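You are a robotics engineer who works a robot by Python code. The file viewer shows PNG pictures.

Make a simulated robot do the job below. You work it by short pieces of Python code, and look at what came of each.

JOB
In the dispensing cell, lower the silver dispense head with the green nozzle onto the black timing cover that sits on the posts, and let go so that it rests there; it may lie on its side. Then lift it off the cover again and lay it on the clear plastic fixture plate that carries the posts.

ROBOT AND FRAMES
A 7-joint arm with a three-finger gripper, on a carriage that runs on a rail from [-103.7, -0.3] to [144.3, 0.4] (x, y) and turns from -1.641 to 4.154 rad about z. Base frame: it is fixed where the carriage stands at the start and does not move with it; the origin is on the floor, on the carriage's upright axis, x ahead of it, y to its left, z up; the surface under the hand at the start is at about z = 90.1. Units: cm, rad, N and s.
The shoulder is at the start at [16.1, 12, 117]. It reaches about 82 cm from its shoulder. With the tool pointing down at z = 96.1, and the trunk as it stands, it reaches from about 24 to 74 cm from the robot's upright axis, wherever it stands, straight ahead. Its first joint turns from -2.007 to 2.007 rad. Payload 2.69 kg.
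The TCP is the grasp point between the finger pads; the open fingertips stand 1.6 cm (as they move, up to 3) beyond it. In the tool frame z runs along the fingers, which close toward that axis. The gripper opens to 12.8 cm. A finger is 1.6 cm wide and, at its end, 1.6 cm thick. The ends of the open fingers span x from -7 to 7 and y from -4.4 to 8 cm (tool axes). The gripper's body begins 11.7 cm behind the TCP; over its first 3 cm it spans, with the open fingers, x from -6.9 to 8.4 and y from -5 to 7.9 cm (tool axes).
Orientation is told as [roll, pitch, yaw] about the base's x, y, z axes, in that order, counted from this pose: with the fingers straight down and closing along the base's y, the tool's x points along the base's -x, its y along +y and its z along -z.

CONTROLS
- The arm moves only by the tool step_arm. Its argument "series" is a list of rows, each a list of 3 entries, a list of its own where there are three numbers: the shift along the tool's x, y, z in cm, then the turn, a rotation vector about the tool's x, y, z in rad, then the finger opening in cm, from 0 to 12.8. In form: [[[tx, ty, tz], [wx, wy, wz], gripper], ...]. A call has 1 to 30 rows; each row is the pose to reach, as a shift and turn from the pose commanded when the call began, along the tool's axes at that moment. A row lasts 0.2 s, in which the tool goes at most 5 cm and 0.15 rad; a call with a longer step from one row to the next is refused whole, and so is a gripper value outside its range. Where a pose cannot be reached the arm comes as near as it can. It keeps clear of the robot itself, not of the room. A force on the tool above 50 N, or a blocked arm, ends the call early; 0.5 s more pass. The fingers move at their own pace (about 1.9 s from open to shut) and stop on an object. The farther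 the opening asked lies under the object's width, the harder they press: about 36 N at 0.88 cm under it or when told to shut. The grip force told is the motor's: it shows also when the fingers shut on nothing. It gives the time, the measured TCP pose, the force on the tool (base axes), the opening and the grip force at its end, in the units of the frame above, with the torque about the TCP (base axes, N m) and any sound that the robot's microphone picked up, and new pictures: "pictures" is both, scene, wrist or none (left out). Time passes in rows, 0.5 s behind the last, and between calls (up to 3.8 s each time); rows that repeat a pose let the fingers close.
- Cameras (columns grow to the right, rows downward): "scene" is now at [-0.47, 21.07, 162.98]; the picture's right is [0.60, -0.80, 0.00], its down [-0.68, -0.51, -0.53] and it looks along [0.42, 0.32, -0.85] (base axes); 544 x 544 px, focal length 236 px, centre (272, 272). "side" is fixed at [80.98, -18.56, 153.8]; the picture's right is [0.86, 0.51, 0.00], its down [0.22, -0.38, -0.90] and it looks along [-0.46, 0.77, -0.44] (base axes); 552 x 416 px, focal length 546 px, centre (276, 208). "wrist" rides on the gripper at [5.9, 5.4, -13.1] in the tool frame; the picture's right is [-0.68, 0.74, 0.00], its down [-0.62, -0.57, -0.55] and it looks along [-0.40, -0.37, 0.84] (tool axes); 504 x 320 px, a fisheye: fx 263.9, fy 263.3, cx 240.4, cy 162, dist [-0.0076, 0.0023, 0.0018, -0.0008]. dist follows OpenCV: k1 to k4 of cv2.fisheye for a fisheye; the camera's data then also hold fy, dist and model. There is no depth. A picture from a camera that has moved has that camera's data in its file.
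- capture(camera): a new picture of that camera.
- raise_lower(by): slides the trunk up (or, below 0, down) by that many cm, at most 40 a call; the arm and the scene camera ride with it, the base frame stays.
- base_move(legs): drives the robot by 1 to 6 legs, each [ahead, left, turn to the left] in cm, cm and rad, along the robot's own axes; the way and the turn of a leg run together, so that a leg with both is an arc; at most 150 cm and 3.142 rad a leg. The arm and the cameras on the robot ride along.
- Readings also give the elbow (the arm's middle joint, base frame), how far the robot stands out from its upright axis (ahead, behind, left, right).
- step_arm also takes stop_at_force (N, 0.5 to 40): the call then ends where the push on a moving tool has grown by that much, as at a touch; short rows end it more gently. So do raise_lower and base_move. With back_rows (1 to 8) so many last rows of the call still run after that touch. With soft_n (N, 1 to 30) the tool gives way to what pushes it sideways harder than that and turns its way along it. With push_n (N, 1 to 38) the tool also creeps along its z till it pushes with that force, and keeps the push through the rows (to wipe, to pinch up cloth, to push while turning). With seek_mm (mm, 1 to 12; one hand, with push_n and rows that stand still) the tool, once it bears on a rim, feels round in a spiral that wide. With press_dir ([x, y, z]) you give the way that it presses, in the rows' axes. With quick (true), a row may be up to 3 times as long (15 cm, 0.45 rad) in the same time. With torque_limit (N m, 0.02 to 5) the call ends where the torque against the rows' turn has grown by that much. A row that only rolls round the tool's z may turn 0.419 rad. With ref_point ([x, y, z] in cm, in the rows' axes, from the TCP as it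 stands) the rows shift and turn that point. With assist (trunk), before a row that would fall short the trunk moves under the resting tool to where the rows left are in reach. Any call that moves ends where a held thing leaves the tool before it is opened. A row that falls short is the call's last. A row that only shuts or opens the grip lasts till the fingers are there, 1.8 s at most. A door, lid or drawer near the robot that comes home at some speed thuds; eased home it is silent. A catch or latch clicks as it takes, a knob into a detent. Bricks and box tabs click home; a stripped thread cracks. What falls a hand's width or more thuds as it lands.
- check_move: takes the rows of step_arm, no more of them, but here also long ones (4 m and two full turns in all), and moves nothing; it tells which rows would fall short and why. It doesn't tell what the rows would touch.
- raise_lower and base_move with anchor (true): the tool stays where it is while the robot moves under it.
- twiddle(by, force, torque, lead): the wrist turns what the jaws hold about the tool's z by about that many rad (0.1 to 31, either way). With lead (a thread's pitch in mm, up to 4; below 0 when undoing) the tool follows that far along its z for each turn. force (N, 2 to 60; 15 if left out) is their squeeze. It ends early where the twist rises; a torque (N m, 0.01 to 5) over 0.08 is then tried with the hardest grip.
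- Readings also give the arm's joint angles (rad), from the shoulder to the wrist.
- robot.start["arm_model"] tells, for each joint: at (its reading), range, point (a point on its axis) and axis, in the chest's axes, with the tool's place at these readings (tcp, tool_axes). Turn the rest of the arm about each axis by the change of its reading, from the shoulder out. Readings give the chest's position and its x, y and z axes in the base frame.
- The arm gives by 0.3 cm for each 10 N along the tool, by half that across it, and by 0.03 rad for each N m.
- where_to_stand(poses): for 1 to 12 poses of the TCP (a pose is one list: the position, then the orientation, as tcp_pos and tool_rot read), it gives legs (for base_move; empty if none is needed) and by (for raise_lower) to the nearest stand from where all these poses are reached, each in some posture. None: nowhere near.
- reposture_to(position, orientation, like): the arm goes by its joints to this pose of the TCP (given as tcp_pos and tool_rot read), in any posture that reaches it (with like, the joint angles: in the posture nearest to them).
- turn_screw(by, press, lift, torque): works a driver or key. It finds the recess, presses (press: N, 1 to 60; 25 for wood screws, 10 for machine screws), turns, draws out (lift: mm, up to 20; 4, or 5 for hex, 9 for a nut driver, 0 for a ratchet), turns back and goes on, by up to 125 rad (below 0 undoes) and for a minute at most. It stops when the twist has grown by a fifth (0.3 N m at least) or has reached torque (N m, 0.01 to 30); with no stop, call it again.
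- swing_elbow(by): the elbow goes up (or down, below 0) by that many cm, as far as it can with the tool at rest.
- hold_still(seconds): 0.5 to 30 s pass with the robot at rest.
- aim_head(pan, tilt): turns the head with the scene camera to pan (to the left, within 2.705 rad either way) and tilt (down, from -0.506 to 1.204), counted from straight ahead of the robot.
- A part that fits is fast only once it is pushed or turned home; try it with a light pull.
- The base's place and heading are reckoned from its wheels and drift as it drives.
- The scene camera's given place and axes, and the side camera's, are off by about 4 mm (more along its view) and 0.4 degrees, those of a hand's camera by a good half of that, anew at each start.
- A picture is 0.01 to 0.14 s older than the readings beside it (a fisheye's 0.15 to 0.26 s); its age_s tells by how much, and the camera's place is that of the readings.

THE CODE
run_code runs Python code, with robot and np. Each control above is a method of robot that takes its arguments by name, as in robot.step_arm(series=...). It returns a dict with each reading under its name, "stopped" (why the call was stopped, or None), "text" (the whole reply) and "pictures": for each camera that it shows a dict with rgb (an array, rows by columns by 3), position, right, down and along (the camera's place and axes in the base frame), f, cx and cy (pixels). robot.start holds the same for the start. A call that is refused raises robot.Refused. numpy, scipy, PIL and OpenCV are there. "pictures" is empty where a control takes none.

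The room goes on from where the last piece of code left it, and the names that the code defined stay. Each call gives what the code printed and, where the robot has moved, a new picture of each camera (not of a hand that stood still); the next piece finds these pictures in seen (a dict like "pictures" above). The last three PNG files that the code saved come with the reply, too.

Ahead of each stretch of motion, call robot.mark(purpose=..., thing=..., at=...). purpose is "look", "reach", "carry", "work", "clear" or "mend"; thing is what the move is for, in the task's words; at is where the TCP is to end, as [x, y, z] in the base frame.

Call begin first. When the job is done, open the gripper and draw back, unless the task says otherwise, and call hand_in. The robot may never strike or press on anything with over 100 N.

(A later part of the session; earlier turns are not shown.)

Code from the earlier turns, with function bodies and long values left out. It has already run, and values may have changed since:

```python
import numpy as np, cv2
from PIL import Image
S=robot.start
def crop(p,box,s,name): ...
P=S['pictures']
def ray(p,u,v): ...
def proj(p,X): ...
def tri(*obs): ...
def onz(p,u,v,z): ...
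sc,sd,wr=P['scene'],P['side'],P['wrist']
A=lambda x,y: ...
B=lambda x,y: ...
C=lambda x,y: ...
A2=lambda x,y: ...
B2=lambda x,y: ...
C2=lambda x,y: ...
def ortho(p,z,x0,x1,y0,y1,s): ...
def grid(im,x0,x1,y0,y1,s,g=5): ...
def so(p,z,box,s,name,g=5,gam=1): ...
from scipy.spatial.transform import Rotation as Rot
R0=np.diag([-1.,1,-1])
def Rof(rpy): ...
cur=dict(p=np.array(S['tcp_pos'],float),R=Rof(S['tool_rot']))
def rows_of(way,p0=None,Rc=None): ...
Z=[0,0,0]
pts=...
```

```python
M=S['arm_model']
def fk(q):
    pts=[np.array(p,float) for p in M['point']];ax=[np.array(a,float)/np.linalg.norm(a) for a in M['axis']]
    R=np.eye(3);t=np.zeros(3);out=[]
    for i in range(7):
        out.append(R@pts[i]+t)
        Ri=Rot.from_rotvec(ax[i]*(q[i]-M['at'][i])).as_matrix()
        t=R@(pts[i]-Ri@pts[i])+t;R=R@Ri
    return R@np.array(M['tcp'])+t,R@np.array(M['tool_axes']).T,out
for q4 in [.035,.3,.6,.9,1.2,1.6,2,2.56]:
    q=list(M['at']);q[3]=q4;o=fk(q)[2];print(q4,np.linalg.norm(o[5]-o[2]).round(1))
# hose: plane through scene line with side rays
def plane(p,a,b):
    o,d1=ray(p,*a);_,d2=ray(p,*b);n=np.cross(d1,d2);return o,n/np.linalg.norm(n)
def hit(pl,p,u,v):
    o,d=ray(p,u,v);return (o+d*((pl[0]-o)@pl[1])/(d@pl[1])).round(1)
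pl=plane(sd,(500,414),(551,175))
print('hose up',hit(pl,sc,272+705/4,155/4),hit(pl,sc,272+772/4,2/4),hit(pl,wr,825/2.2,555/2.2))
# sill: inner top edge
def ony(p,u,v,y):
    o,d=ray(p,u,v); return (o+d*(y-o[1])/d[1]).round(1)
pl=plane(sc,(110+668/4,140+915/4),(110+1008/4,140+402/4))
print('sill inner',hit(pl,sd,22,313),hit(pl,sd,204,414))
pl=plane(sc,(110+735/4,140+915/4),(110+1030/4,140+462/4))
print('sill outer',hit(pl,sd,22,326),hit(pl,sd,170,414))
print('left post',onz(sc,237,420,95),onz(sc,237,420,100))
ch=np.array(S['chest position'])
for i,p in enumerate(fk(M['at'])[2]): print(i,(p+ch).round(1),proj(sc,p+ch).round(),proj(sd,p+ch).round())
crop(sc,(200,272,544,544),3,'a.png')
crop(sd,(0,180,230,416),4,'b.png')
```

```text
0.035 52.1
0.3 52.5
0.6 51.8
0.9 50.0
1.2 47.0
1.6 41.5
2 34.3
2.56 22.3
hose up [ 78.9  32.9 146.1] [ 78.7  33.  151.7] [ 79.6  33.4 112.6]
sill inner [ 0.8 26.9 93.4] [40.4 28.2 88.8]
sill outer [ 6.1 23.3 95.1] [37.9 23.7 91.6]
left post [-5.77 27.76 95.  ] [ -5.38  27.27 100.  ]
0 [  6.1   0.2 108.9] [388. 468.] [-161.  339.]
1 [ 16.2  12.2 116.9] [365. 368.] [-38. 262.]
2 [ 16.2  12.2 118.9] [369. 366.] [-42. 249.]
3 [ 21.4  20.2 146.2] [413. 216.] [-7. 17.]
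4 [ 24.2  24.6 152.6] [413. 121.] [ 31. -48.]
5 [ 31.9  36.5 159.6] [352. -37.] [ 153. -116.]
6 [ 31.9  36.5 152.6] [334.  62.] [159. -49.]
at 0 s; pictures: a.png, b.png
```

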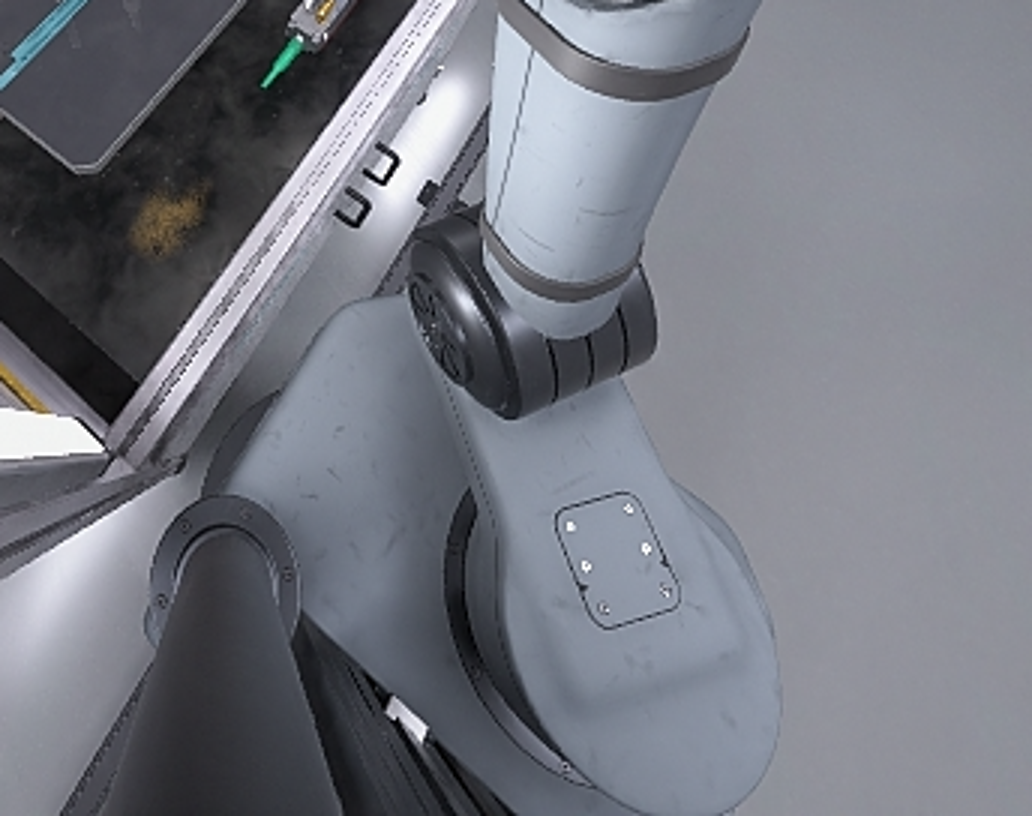

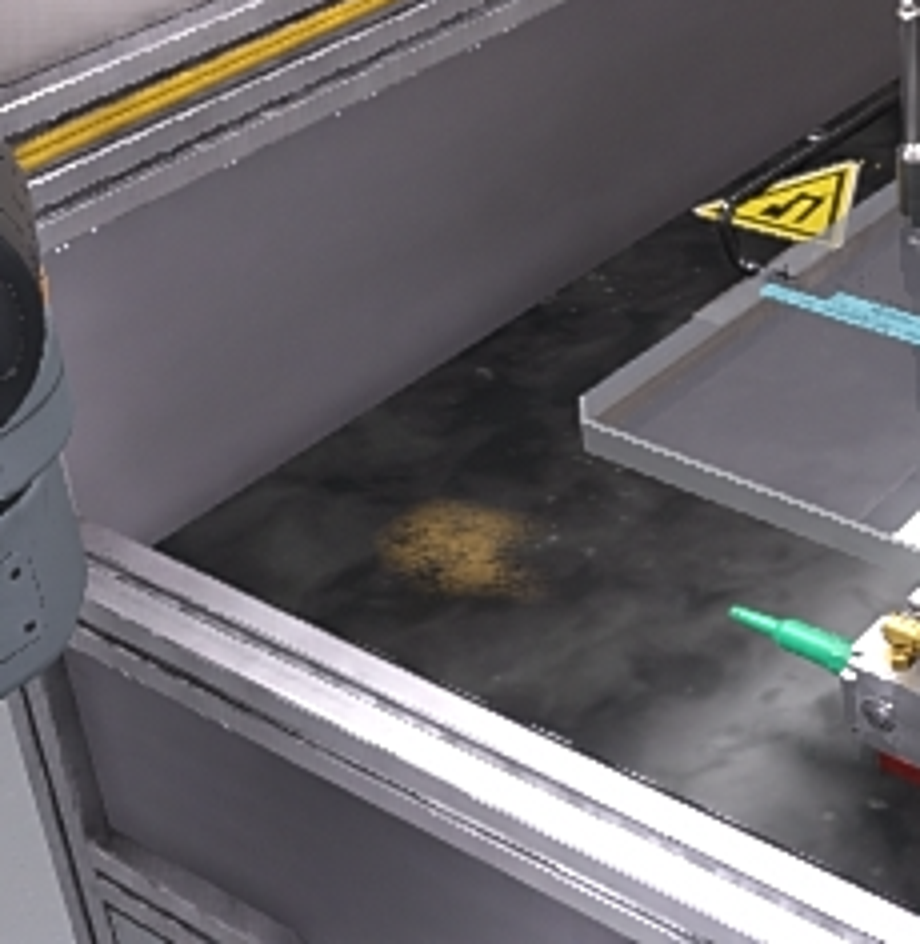

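```python
robot.mark(purpose="reach",thing="silver dispense head with the green nozzle",at=[41.7,36.5,94.0])
r=robot.base_move(legs=[[25,0.07,0]],anchor=True)
print(r['text'])
def upd(r):
    cur['p']=np.array(r['tcp_pos'],float);cur['R']=Rof(r['tool_rot'])
upd(r)
pts=[[41.5,36.5,105],[41.5,36.5,94],[41.5,36.5,112],[42,57.5,113],[42,57.5,107],[42,57.5,113],[35,42,113],[22,48,108],[22,50.5,96],[22,48,114]]
print(robot.check_move(series=rows_of([(p,Z,10) for p in pts]))['text'])
```

```text
t: 5.7
tcp_pos: [31.57, 36.4, 131.77]
tool_rot: [-0.001, 0.0, 0.003]
force: [0.1, 0.3, 0.5]
torque: [-0.02, -0.04, 0.0]
opening: 12.8
finger_force: 0.0
joint angles: [-1.408, -0.246, -0.106, 1.302, -1.009, 2.532, 0.646]
elbow: [33.3, 16.12, 147.86]
trunk travel left (down, up): [-80.7, 18.3]
robot x, y, heading: [24.85, 0.51, 0.001]
stands out: [140.3, 149.7, 45.2, 21.8]
chest position: [24.97, -0.0, 118.94]
chest axes: [[1.0, 0.0031, 0.0004], [-0.0031, 1.0, -0.0001], [-0.0004, 0.0001, 1.0]]
head pan, tilt: [0.648, 1.014]
every row is in reach
at 6 s; pictures: scene, wrist, side
```

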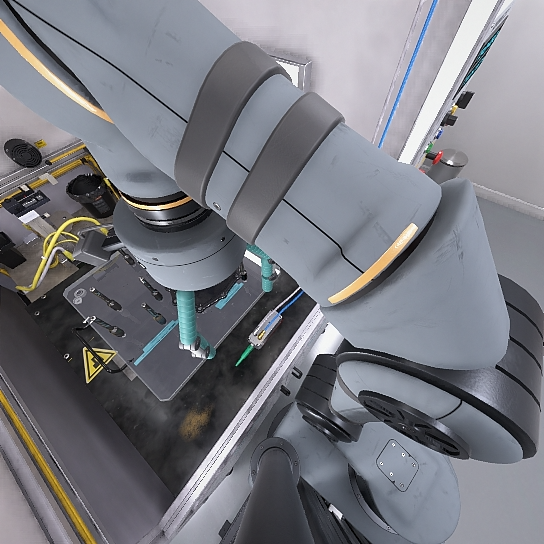

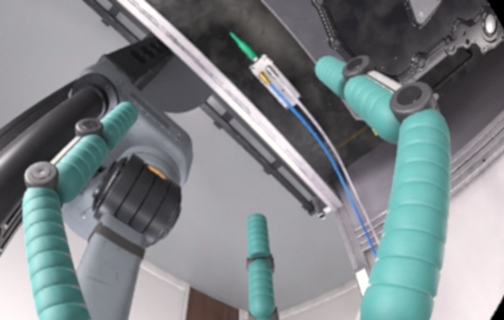

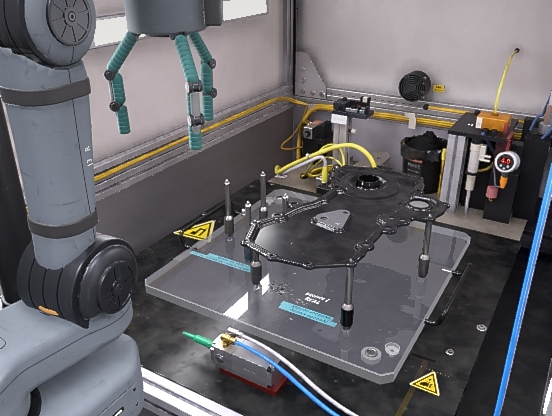

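```python
from scipy.interpolate import BSpline
P1=dict(seen)
def path(ctrl,n,g0,g1,rpy=Z,ease=(1,1)):
    c=np.array([cur['p']]+[list(x) for x in ctrl],float);k=min(2,len(c)-1)
    kn=np.r_[np.zeros(k),np.linspace(0,1,len(c)-k+1),np.ones(k)]
    pp=BSpline(kn,c,k)(np.linspace(0,1,600));L=np.r_[0,np.cumsum(np.linalg.norm(np.diff(pp,axis=0),axis=1))]
    t=np.arange(1,n+1)/n;s=(1-np.cos(np.pi*t))/2
    W=np.stack([np.interp(s*L[-1],L,pp[:,i]) for i in range(3)],1)
    rv=np.zeros(3) if rpy is None else Rot.from_matrix(cur['R'].T@Rof(rpy)).as_rotvec()
    return [[(cur['R'].T@(w-cur['p'])).tolist(),(rv*si).tolist(),float(g0+(g1-g0)*si)] for w,si in zip(W,s)],W
rows,W=path([[41.5,36.5,117],[41.5,36.5,103]],13,12.8,11)
r=robot.step_arm(series=rows);upd(r);print(r['text'])
```

```text
t: 8.5
tcp_pos: [41.5, 36.53, 102.77]
tool_rot: [0.001, 0.002, 0.001]
force: [-0.1, -1.2, 0.4]
torque: [0.03, 0.02, -0.02]
opening: 11.18
finger_force: 0.1
joint angles: [-1.265, -0.037, 0.068, 2.433, -0.188, 0.745, 1.108]
elbow: [37.2, 20.26, 147.43]
joints allow a turn about the tool's z of: [2.094, -4.363]
trunk travel left (down, up): [-80.7, 18.3]
robot x, y, heading: [24.86, 0.51, 0.001]
stands out: [140.3, 149.7, 44.4, 21.8]
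chest position: [25.01, -0.01, 118.94]
chest axes: [[1.0, 0.003, 0.0], [-0.003, 1.0, 0.0], [0.0, 0.0, 1.0]]
head pan, tilt: [0.648, 1.014]
at 9 s; pictures: scene, wrist, side
```

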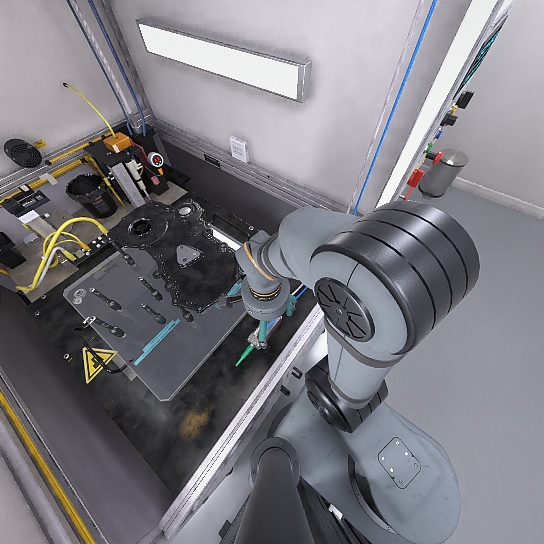

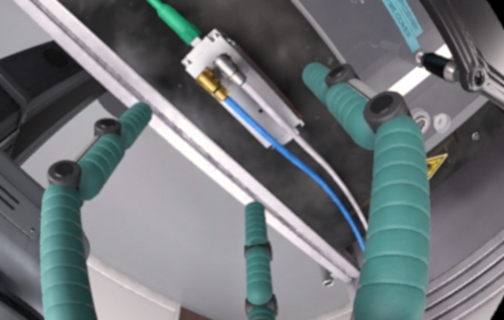

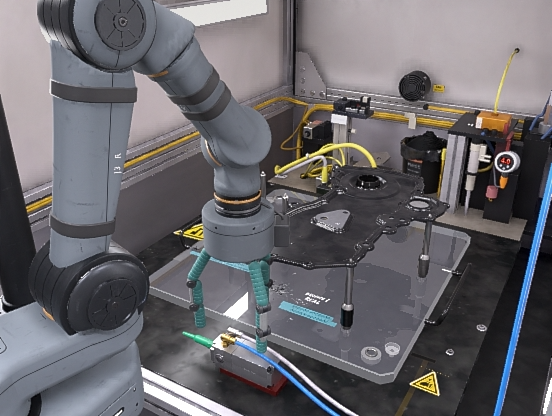

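```python
P2=dict(seen);w2=P2['wrist']
print({a:b for a,b in w2.items() if a!='rgb'})
so(w2,95,(27,57,27,47),36,'a.png',g=2)
crop(w2,(110,0,370,220),4.5,'b.png')
crop(P2['side'],(160,190,340,416),4.5,'c.png')
```

```text
{'position': array([ 35.62,  42.05, 115.7 ]), 'right': array([ 0.6754,  0.7374, -0.001 ]), 'down': array([ 0.6177, -0.5649,  0.547 ]), 'along': array([ 0.4028, -0.3701, -0.8372]), 'f': 263.9, 'cx': 240.4, 'cy': 162.0, 'fy': 263.3, 'dist': array([-0.0076,  0.0023,  0.0018, -0.0008]), 'model': 'fisheye', 'age_s': 0.204}
at 9 s; pictures: a.png, b.png, c.png
```

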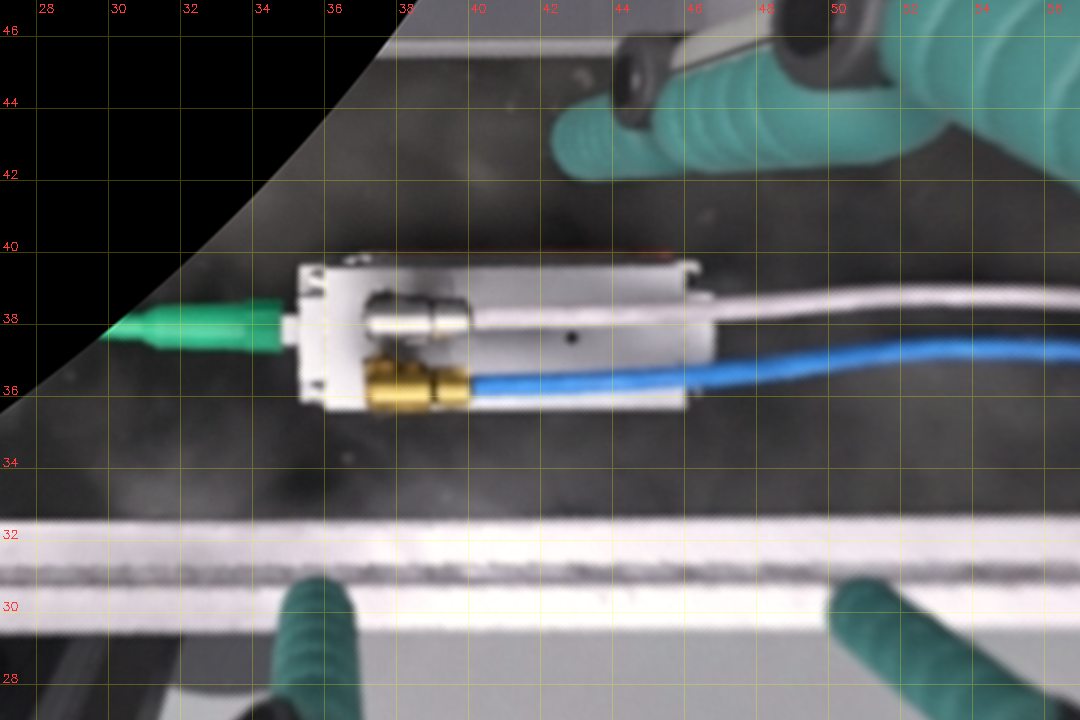

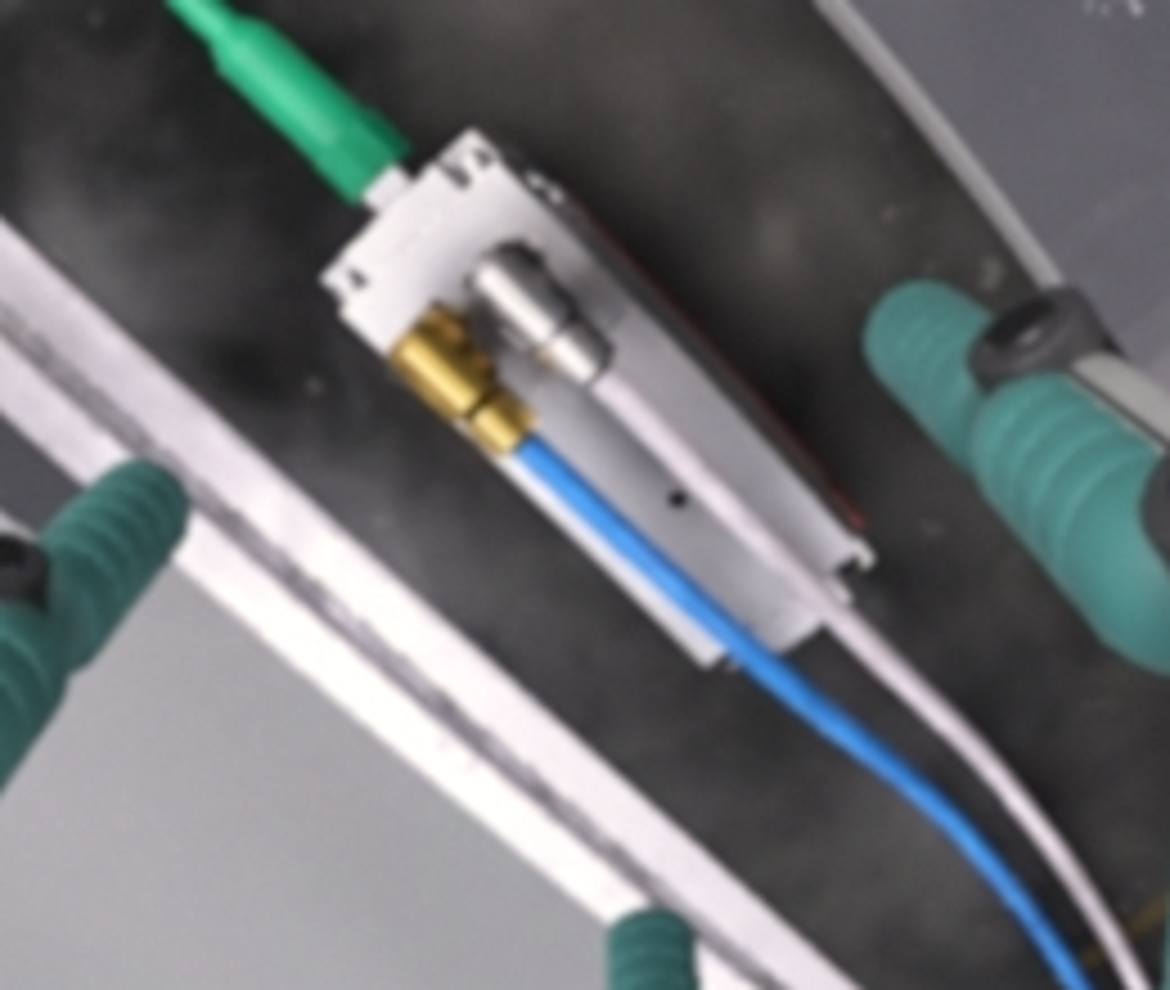

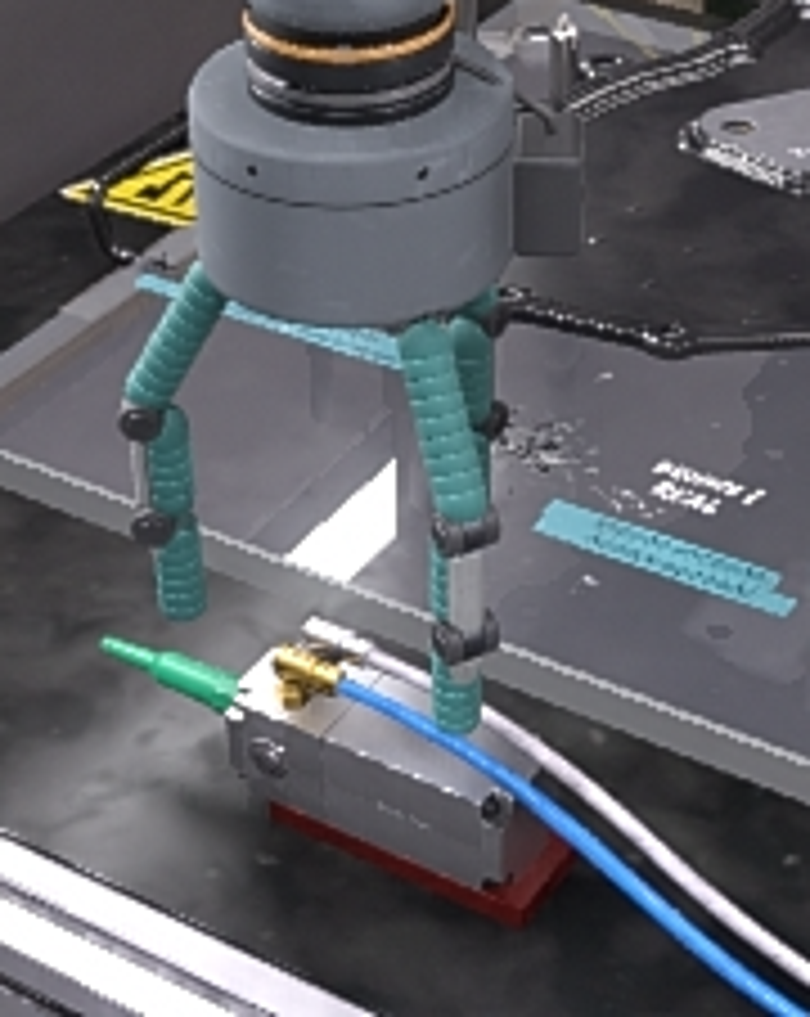

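```python
D2=lambda x,y:(w2,110+x/4.5-.5,y/4.5-.5)
print('dot',tri(D2(678,498),C2(543,597)),tri(D2(678,498),C2(543,597),A2(463,317)))
rows,W=path([[41.8,36.7,99],[41.8,36.7,94.0]],6,11,11)
print(robot.check_move(series=rows)['text'])
r=robot.step_arm(series=rows,pictures='wrist');upd(r);print(r['text'])
so(r['pictures']['wrist'],95,(27,57,27,47),36,'a.png',g=2)
if r['stopped'] is None and np.linalg.norm(r['force'])<4:
    r=robot.step_arm(series=[[[0,0,0],[0,0,0],4.5]]*2);upd(r);print(r['text'])
```

```text
dot (array([43.21, 37.39, 93.77]), [0.06, 0.06]) (array([43.25, 37.27, 94.64]), [0.38, 0.42, 0.79])
every row is in reach
t: 10.2
tcp_pos: [41.93, 36.53, 93.99]
tool_rot: [0.001, -0.001, 0.0]
force: [-0.6, 0.1, -0.4]
torque: [-0.03, -0.07, 0.01]
opening: 11.18
finger_force: 0.1
joint angles: [-1.276, 0.0, 0.391, 2.545, -0.068, 0.234, 1.232]
elbow: [39.68, 28.61, 144.33]
joints allow a turn about the tool's z of: [2.094, -4.538]
trunk travel left (down, up): [-80.7, 18.3]
robot x, y, heading: [24.86, 0.51, 0.001]
stands out: [140.3, 149.7, 44.5, 21.9]
chest position: [25.02, -0.02, 118.94]
chest axes: [[1.0, 0.003, 0.0], [-0.003, 1.0, 0.0001], [0.0, -0.0001, 1.0]]
head pan, tilt: [0.648, 1.014]
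t: 11.7
tcp_pos: [41.92, 36.66, 94.07]
tool_rot: [0.002, -0.003, 0.0]
force: [0.0, 1.7, -0.1]
mean force: [0.12, 0.37, 0.0]
torque: [0.04, -0.03, 0.02]
opening: 5.85
finger_force: 36.4
joint angles: [-1.276, 0.0, 0.391, 2.546, -0.068, 0.232, 1.232]
elbow: [39.68, 28.61, 144.33]
joints allow a turn about the tool's z of: [2.094, -4.538]
trunk travel left (down, up): [-80.7, 18.3]
robot x, y, heading: [24.86, 0.51, 0.001]
stands out: [140.3, 149.7, 44.4, 21.9]
chest position: [25.02, 0.01, 118.94]
chest axes: [[1.0, 0.003, 0.0], [-0.003, 1.0, -0.0001], [0.0, 0.0001, 1.0]]
head pan, tilt: [0.648, 1.014]
at 12 s; pictures: scene, wrist, side, a.png
```

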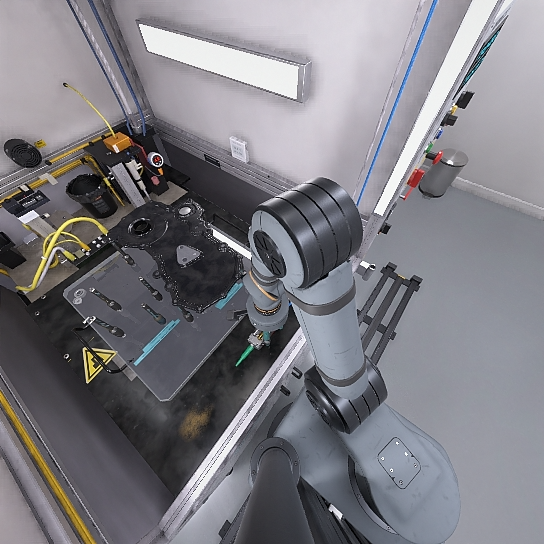

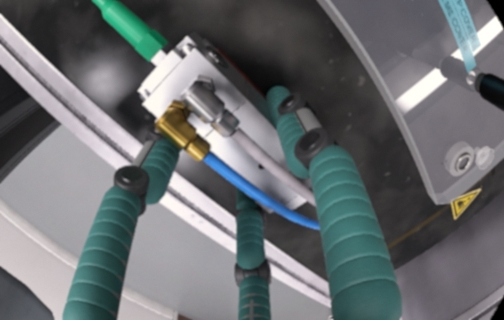

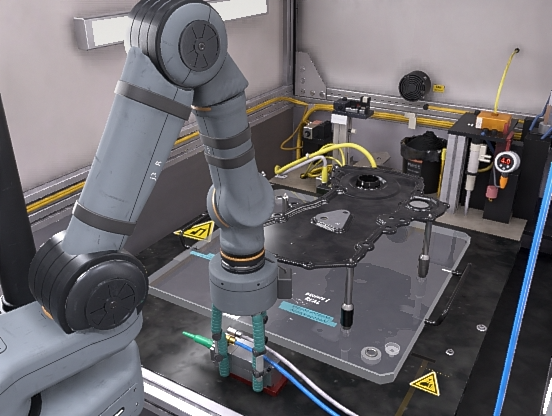

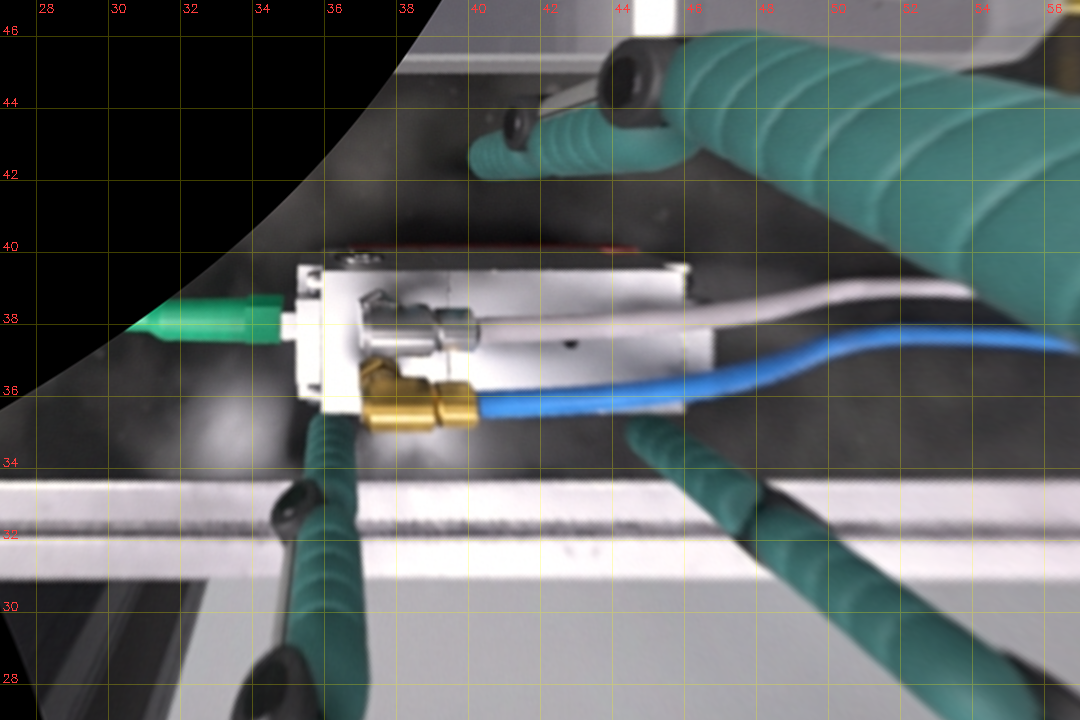

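```python
P3=dict(seen)
robot.mark(purpose="carry",thing="silver dispense head onto the black timing cover",at=[42.0,57.3,108.3])
rows,W=path([[41.9,36.7,114],[42,57.3,115],[42,57.3,111]],18,4.5,4.5)
print(W.round(1))
c=robot.check_move(series=rows)['text'];print(c)
if c.startswith('every'):
    r=robot.step_arm(series=rows);upd(r);print(r['text'])
```

```text
[[ 41.9  36.7  94.4]
 [ 41.9  36.7  95.2]
 [ 41.9  36.7  96.6]
 [ 41.9  36.8  98.4]
 [ 41.9  37.  100.7]
 [ 41.9  37.4 103.3]
 [ 41.9  38.1 106.2]
 [ 41.9  39.3 109.1]
 [ 41.9  41.1 111.8]
 [ 41.9  43.7 113.7]
 [ 41.9  46.7 114.5]
 [ 42.   49.6 114.6]
 [ 42.   52.3 114.4]
 [ 42.   54.5 113.9]
 [ 42.   56.2 113.1]
 [ 42.   57.1 112.1]
 [ 42.   57.3 111.3]
 [ 42.   57.3 111. ]]
every row is in reach
t: 16.2
tcp_pos: [41.98, 57.25, 111.23]
tool_rot: [-0.003, 0.001, -0.003]
force: [1.1, -0.3, -7.2]
torque: [-0.05, -0.05, 0.01]
opening: 5.81
finger_force: 35.7
joint angles: [-1.307, -0.096, 0.606, 1.173, -0.489, 1.634, 0.918]
elbow: [38.04, 34.05, 140.25]
joints allow a turn about the tool's z of: [2.269, -4.014]
trunk travel left (down, up): [-80.7, 18.3]
robot x, y, heading: [24.86, 0.51, 0.001]
stands out: [140.3, 149.7, 65.3, 21.9]
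chest position: [25.06, 0.16, 119.0]
chest axes: [[1.0, 0.003, -0.0002], [-0.003, 1.0, -0.0006], [0.0002, 0.0006, 1.0]]
head pan, tilt: [0.648, 1.014]
at 16 s; pictures: scene, wrist, side
```

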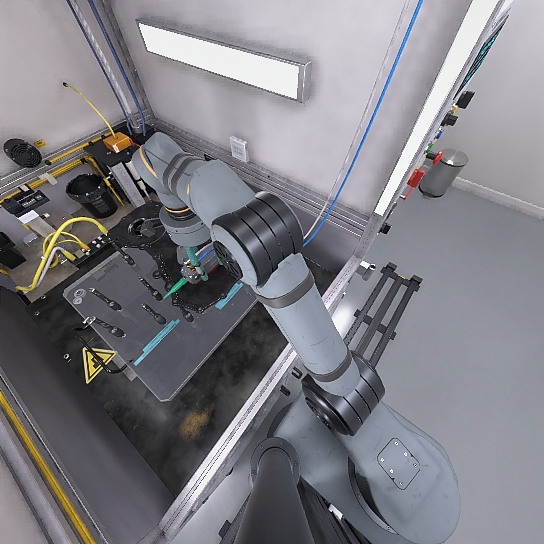

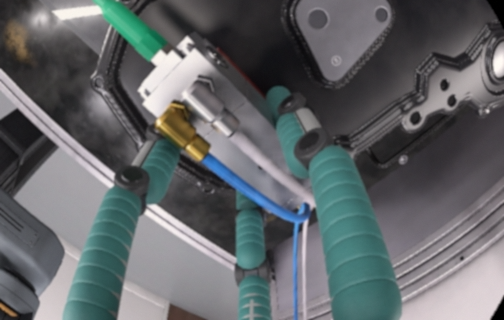

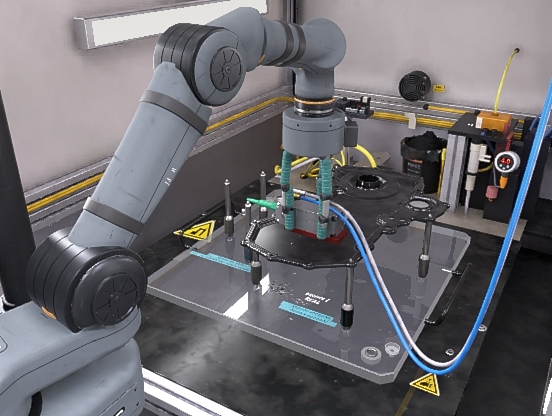

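```python
P4=dict(seen);w4=P4['wrist']
so(w4,104.3,(24,62,44,76),28,'a.png',g=2,gam=.7)
crop(P4['side'],(225,150,405,290),6,'b.png')
print(tri((w4,318,19),B(581,235),A(520,288)),tri((w4,383,14),B(647,217),A(502,250)))
```

```text
(array([ 40.66,  66.49, 105.47]), [0.51, 0.45, 0.33]) (array([ 43.29,  71.02, 105.39]), [0.52, 0.47, 0.41])
at 16 s; pictures: a.png, b.png
```

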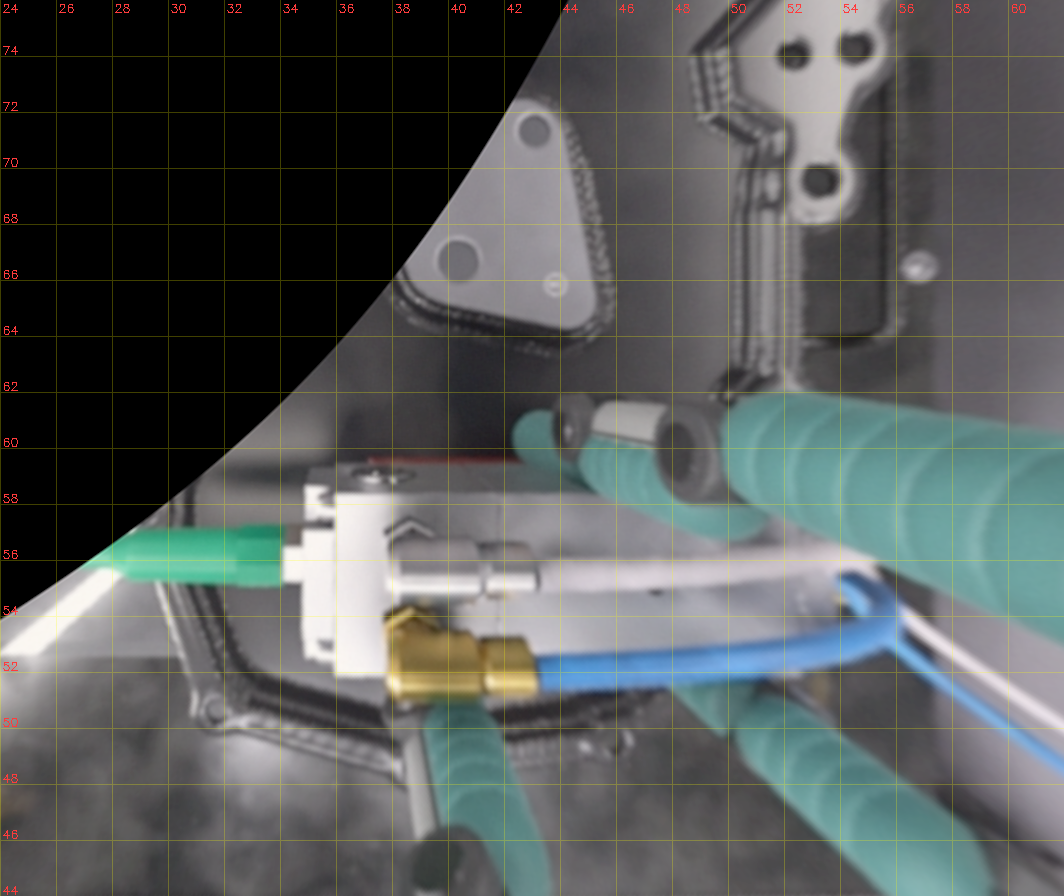

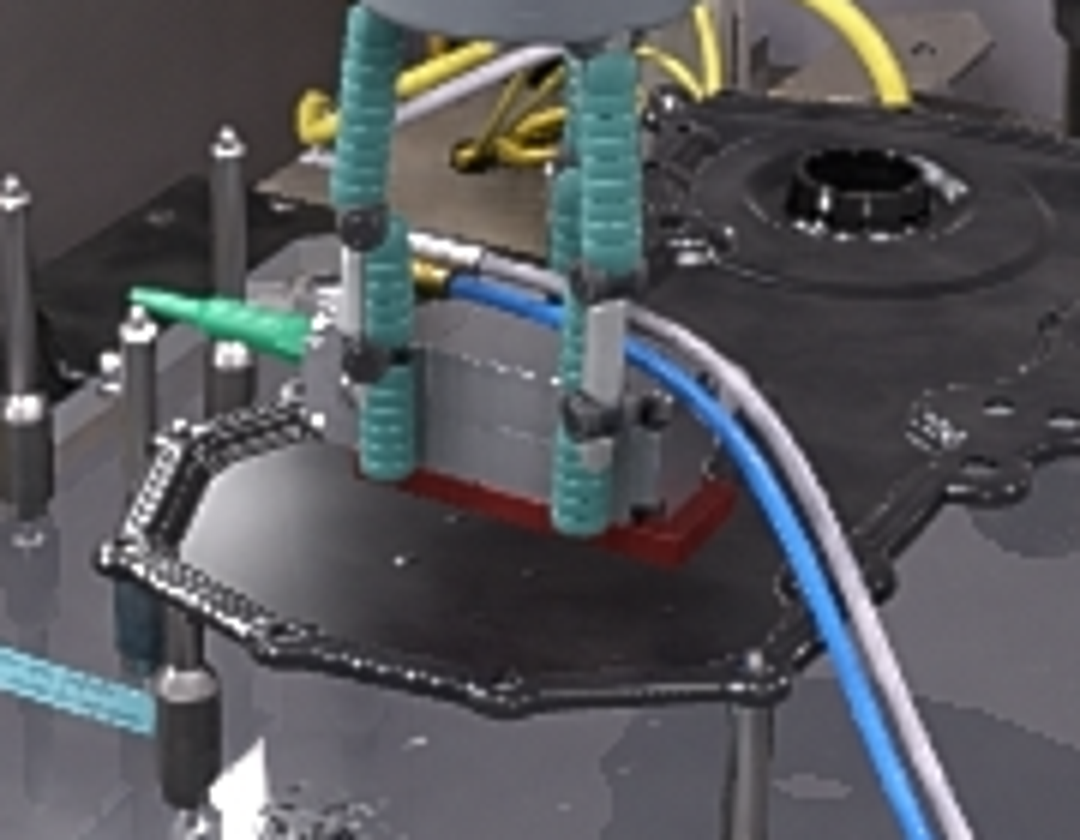

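```python
def lower(dzs,g=4.5,f=4):
    rows=[[(cur['R'].T@np.array([0,0,-d])).tolist(),[0,0,0],g] for d in dzs]
    r=robot.step_arm(series=rows,stop_at_force=f);upd(r);return r
r=lower(np.r_[.45,.9,1.35,1.75,2.1,np.arange(2.3,5.2,.2)])
print(r['stopped']);print(r['text'])
```

```text
stopped in row 8: the force on the tool changed by as much as was asked; the commanded pose now lies on the row's line, as far along as the tool got
t: 18.3
tcp_pos: [42.04, 57.38, 108.91]
tool_rot: [-0.002, -0.003, 0.0]
force: [0.6, 0.3, -5.0]
torque: [-0.03, -0.21, -0.03]
opening: 5.81
finger_force: 35.8
joint angles: [-1.306, -0.101, 0.613, 1.257, -0.445, 1.517, 0.97]
elbow: [38.54, 34.18, 140.14]
joints allow a turn about the tool's z of: [2.094, -4.014]
trunk travel left (down, up): [-80.7, 18.3]
robot x, y, heading: [24.86, 0.51, 0.001]
stands out: [140.3, 149.7, 65.2, 21.9]
chest position: [25.05, 0.13, 119.0]
chest axes: [[1.0, 0.003, -0.0001], [-0.003, 1.0, -0.0004], [0.0001, 0.0004, 1.0]]
head pan, tilt: [0.648, 1.014]
stopped in row 8: the force on the tool changed by as much as was asked; the commanded pose now lies on the row's line, as far along as the tool got
at 18 s; pictures: scene, wrist, side
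```

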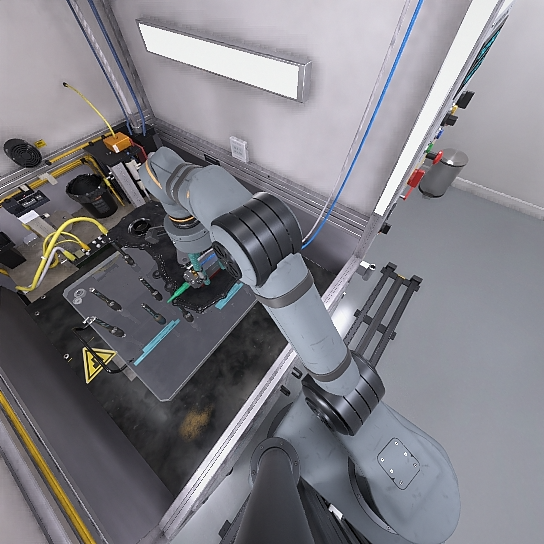

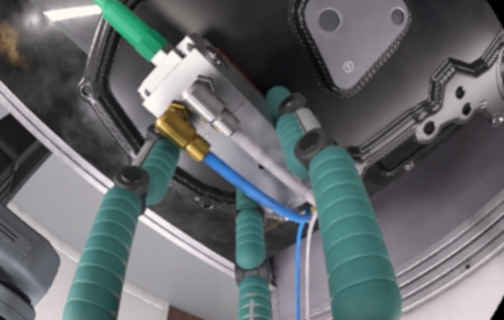

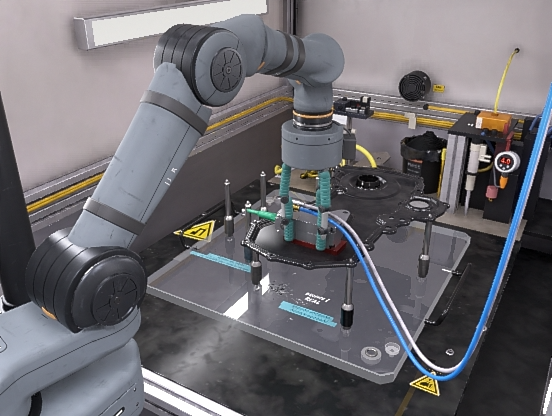

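```python
P5=dict(seen)
r=robot.step_arm(series=[[[0,0,0.15],[0,0,0],4.5]]);upd(r);print(r['tcp_pos'],r['force'],r['torque'])
if r['force'][2]>-3.5:
    robot.mark(purpose="clear",thing="silver dispense head resting on the black timing cover",at=cur['p'].tolist())
    r=robot.step_arm(series=[[[0,0,0],[0,0,0],12.0]]);upd(r);print(r['text'])
```

```text
[42.04, 57.37, 108.91] [1.6, 1.1, -5.0] [-0.03, 0.0, -0.04]
at 19 s; pictures: scene, wrist, side
```

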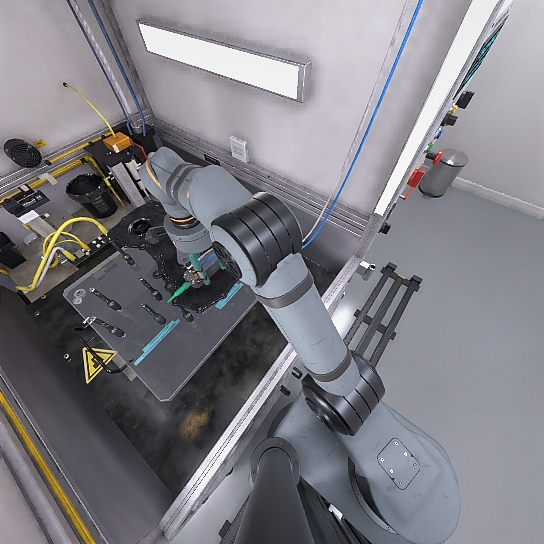

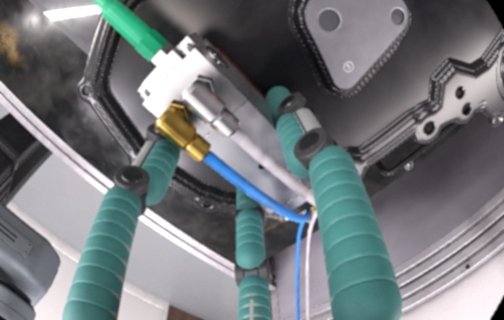

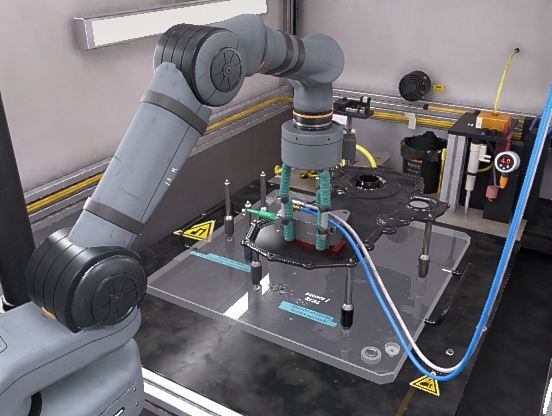

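```python
P6=dict(seen);print(r['text'])
def side_by(ps,box,s,name):
    ims=[np.array(Image.fromarray(p['rgb']).crop(box).resize((int((box[2]-box[0])*s),int((box[3]-box[1])*s)),Image.BICUBIC)) for p in ps]
    Image.fromarray(np.vstack(ims)).save(name)
side_by([P5['side'],P6['side']],(230,190,380,280),7,'a.png')
side_by([P5['wrist'],P6['wrist']],(60,0,420,230),2.6,'b.png')
def flow(pa,pb,pts,w=21):
    g=lambda p:cv2.cvtColor(p['rgb'],cv2.COLOR_RGB2GRAY)
    pts=np.array(pts,'f4').reshape(-1,1,2)
    q,st,e=cv2.calcOpticalFlowPyrLK(g(pa),g(pb),pts,None,winSize=(w,w),maxLevel=2)
    return (q-pts).reshape(-1,2).round(2).tolist()
pw=[(105,12),(200,150),(261,166),(328,18),(398,16),(348,66),(429,129),(85,87)]
print(flow(P5['wrist'],P6['wrist'],pw));print(flow(P4['wrist'],P5['wrist'],pw[:3]));print(flow(P3['wrist'],P4['wrist'],pw[:3]))
ps=[(246,211),(310,266),(352,263),(420,204),(368,180),(322,248)]
print(flow(P5['side'],P6['side'],ps,11));print(flow(P['side'],P6['side'],ps[1:5],11))
```

```text
t: 18.7
tcp_pos: [42.04, 57.37, 108.91]
tool_rot: [-0.002, -0.005, 0.0]
force: [1.6, 1.1, -5.0]
torque: [-0.03, 0.0, -0.04]
opening: 5.81
finger_force: 35.3
joint angles: [-1.306, -0.101, 0.611, 1.258, -0.443, 1.511, 0.972]
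elbow: [38.28, 34.21, 140.43]
joints allow a turn about the tool's z of: [2.094, -4.014]
trunk travel left (down, up): [-80.7, 18.3]
robot x, y, heading: [24.86, 0.51, 0.001]
stands out: [140.3, 149.7, 65.2, 21.8]
chest position: [25.05, 0.13, 119.0]
chest axes: [[1.0, 0.003, -0.0001], [-0.003, 1.0, -0.0004], [0.0001, 0.0004, 1.0]]
head pan, tilt: [0.648, 1.014]
[[0.6100000143051147, -0.09000000357627869], [0.029999999329447746, 0.019999999552965164], [-0.20999999344348907, 0.11999999731779099], [0.11999999731779099, 0.38999998569488525], [0.3499999940395355, 0.03999999910593033], [-0.6399999856948853, -0.4300000071525574], [0.029999999329447746, 0.14000000059604645], [-0.09000000357627869, -0.10000000149011612]]
[[-0.3199999928474426, -0.5199999809265137], [0.27000001072883606, 0.07000000029802322], [1.3600000143051147, -1.5099999904632568]]
[[-81.47000122070312, -44.099998474121094], [-0.20000000298023224, -0.1599999964237213], [-78.5, -64.25]]
[[0.009999999776482582, -0.009999999776482582], [-0.009999999776482582, -0.0], [-0.0, 0.0], [-0.009999999776482582, -0.0], [0.0, 0.009999999776482582], [-0.0, -0.029999999329447746]]
[[-0.4699999988079071, 0.029999999329447746], [0.25999999046325684, 0.07000000029802322], [-0.009999999776482582, 0.0], [-0.019999999552965164, 0.03999999910593033]]
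at 19 s; pictures: a.png, b.png
```

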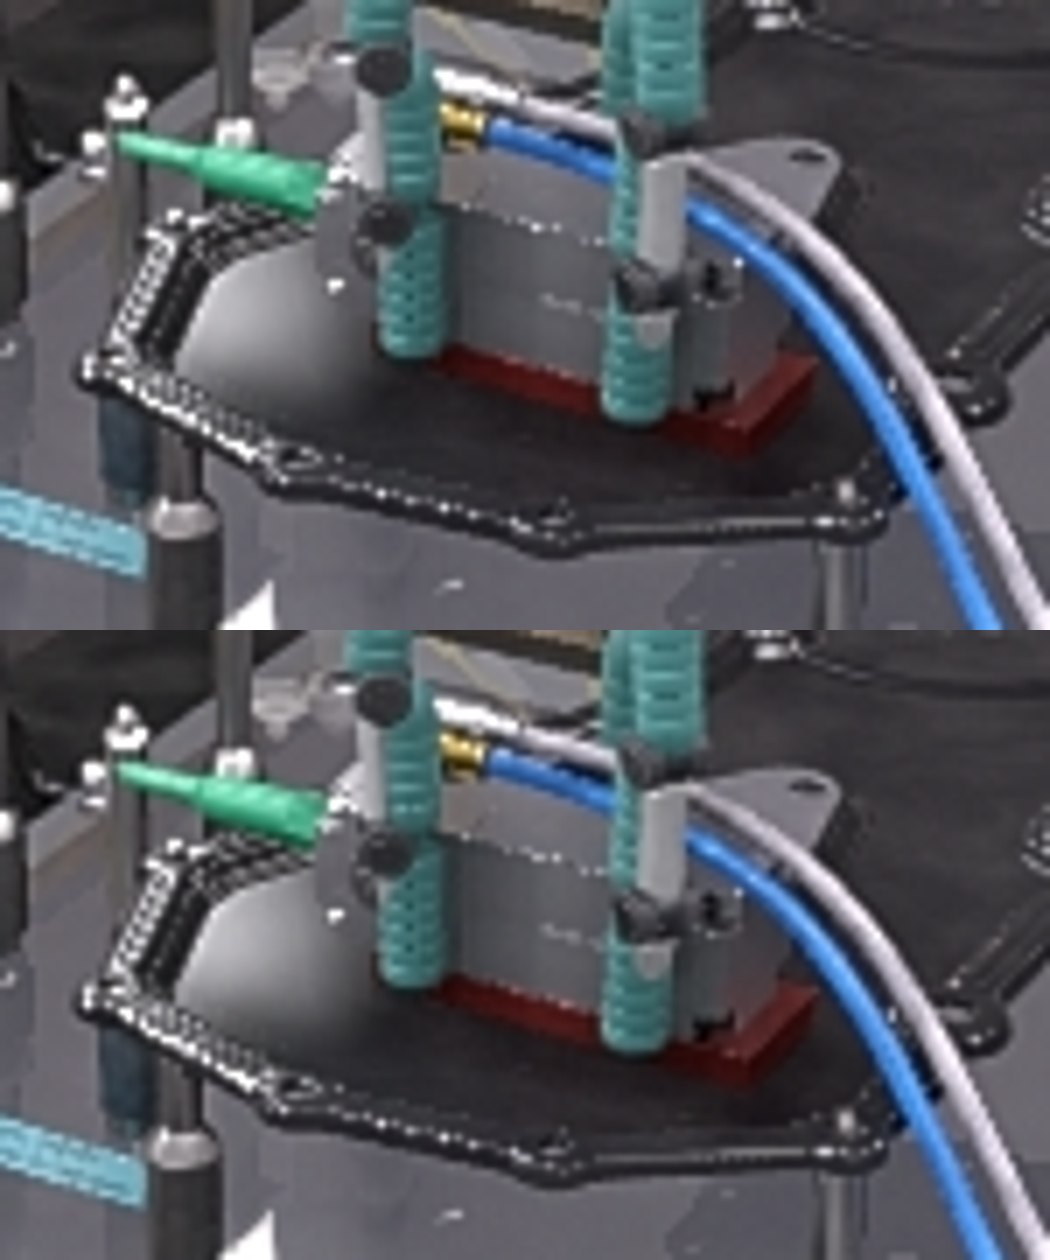

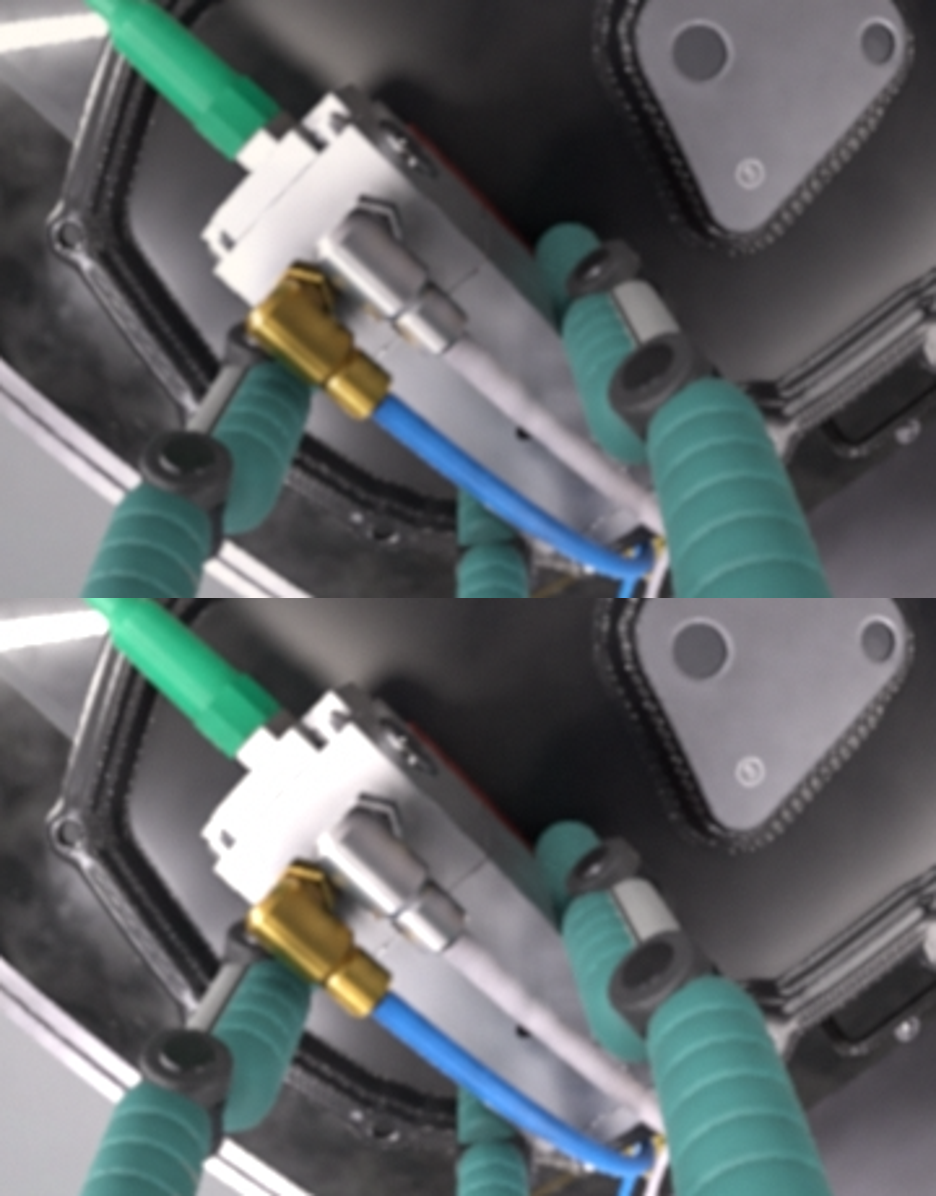

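```python
robot.mark(purpose="clear",thing="silver dispense head resting on the black timing cover",at=cur['p'].tolist())
r=robot.step_arm(series=[[[0,0,0],[0,0,0],12.0]]);upd(r);print(r['text'])
```

```text
t: 20.7
tcp_pos: [41.92, 57.33, 108.83]
tool_rot: [-0.004, -0.001, 0.0]
force: [-0.5, -0.2, 0.0]
mean force: [0.08, -0.09, -0.3]
torque: [0.0, 0.02, 0.01]
opening: 12.03
finger_force: 0.0
joint angles: [-1.306, -0.101, 0.616, 1.255, -0.442, 1.513, 0.97]
elbow: [38.31, 34.43, 140.46]
joints allow a turn about the tool's z of: [2.094, -4.014]
trunk travel left (down, up): [-80.7, 18.3]
robot x, y, heading: [24.86, 0.51, 0.001]
stands out: [140.3, 149.7, 65.7, 21.9]
chest position: [24.91, 0.09, 118.96]
chest axes: [[1.0, 0.003, 0.0], [-0.003, 1.0, -0.0001], [0.0, 0.0001, 1.0]]
head pan, tilt: [0.648, 1.014]
at 21 s; pictures: scene, wrist, side
```

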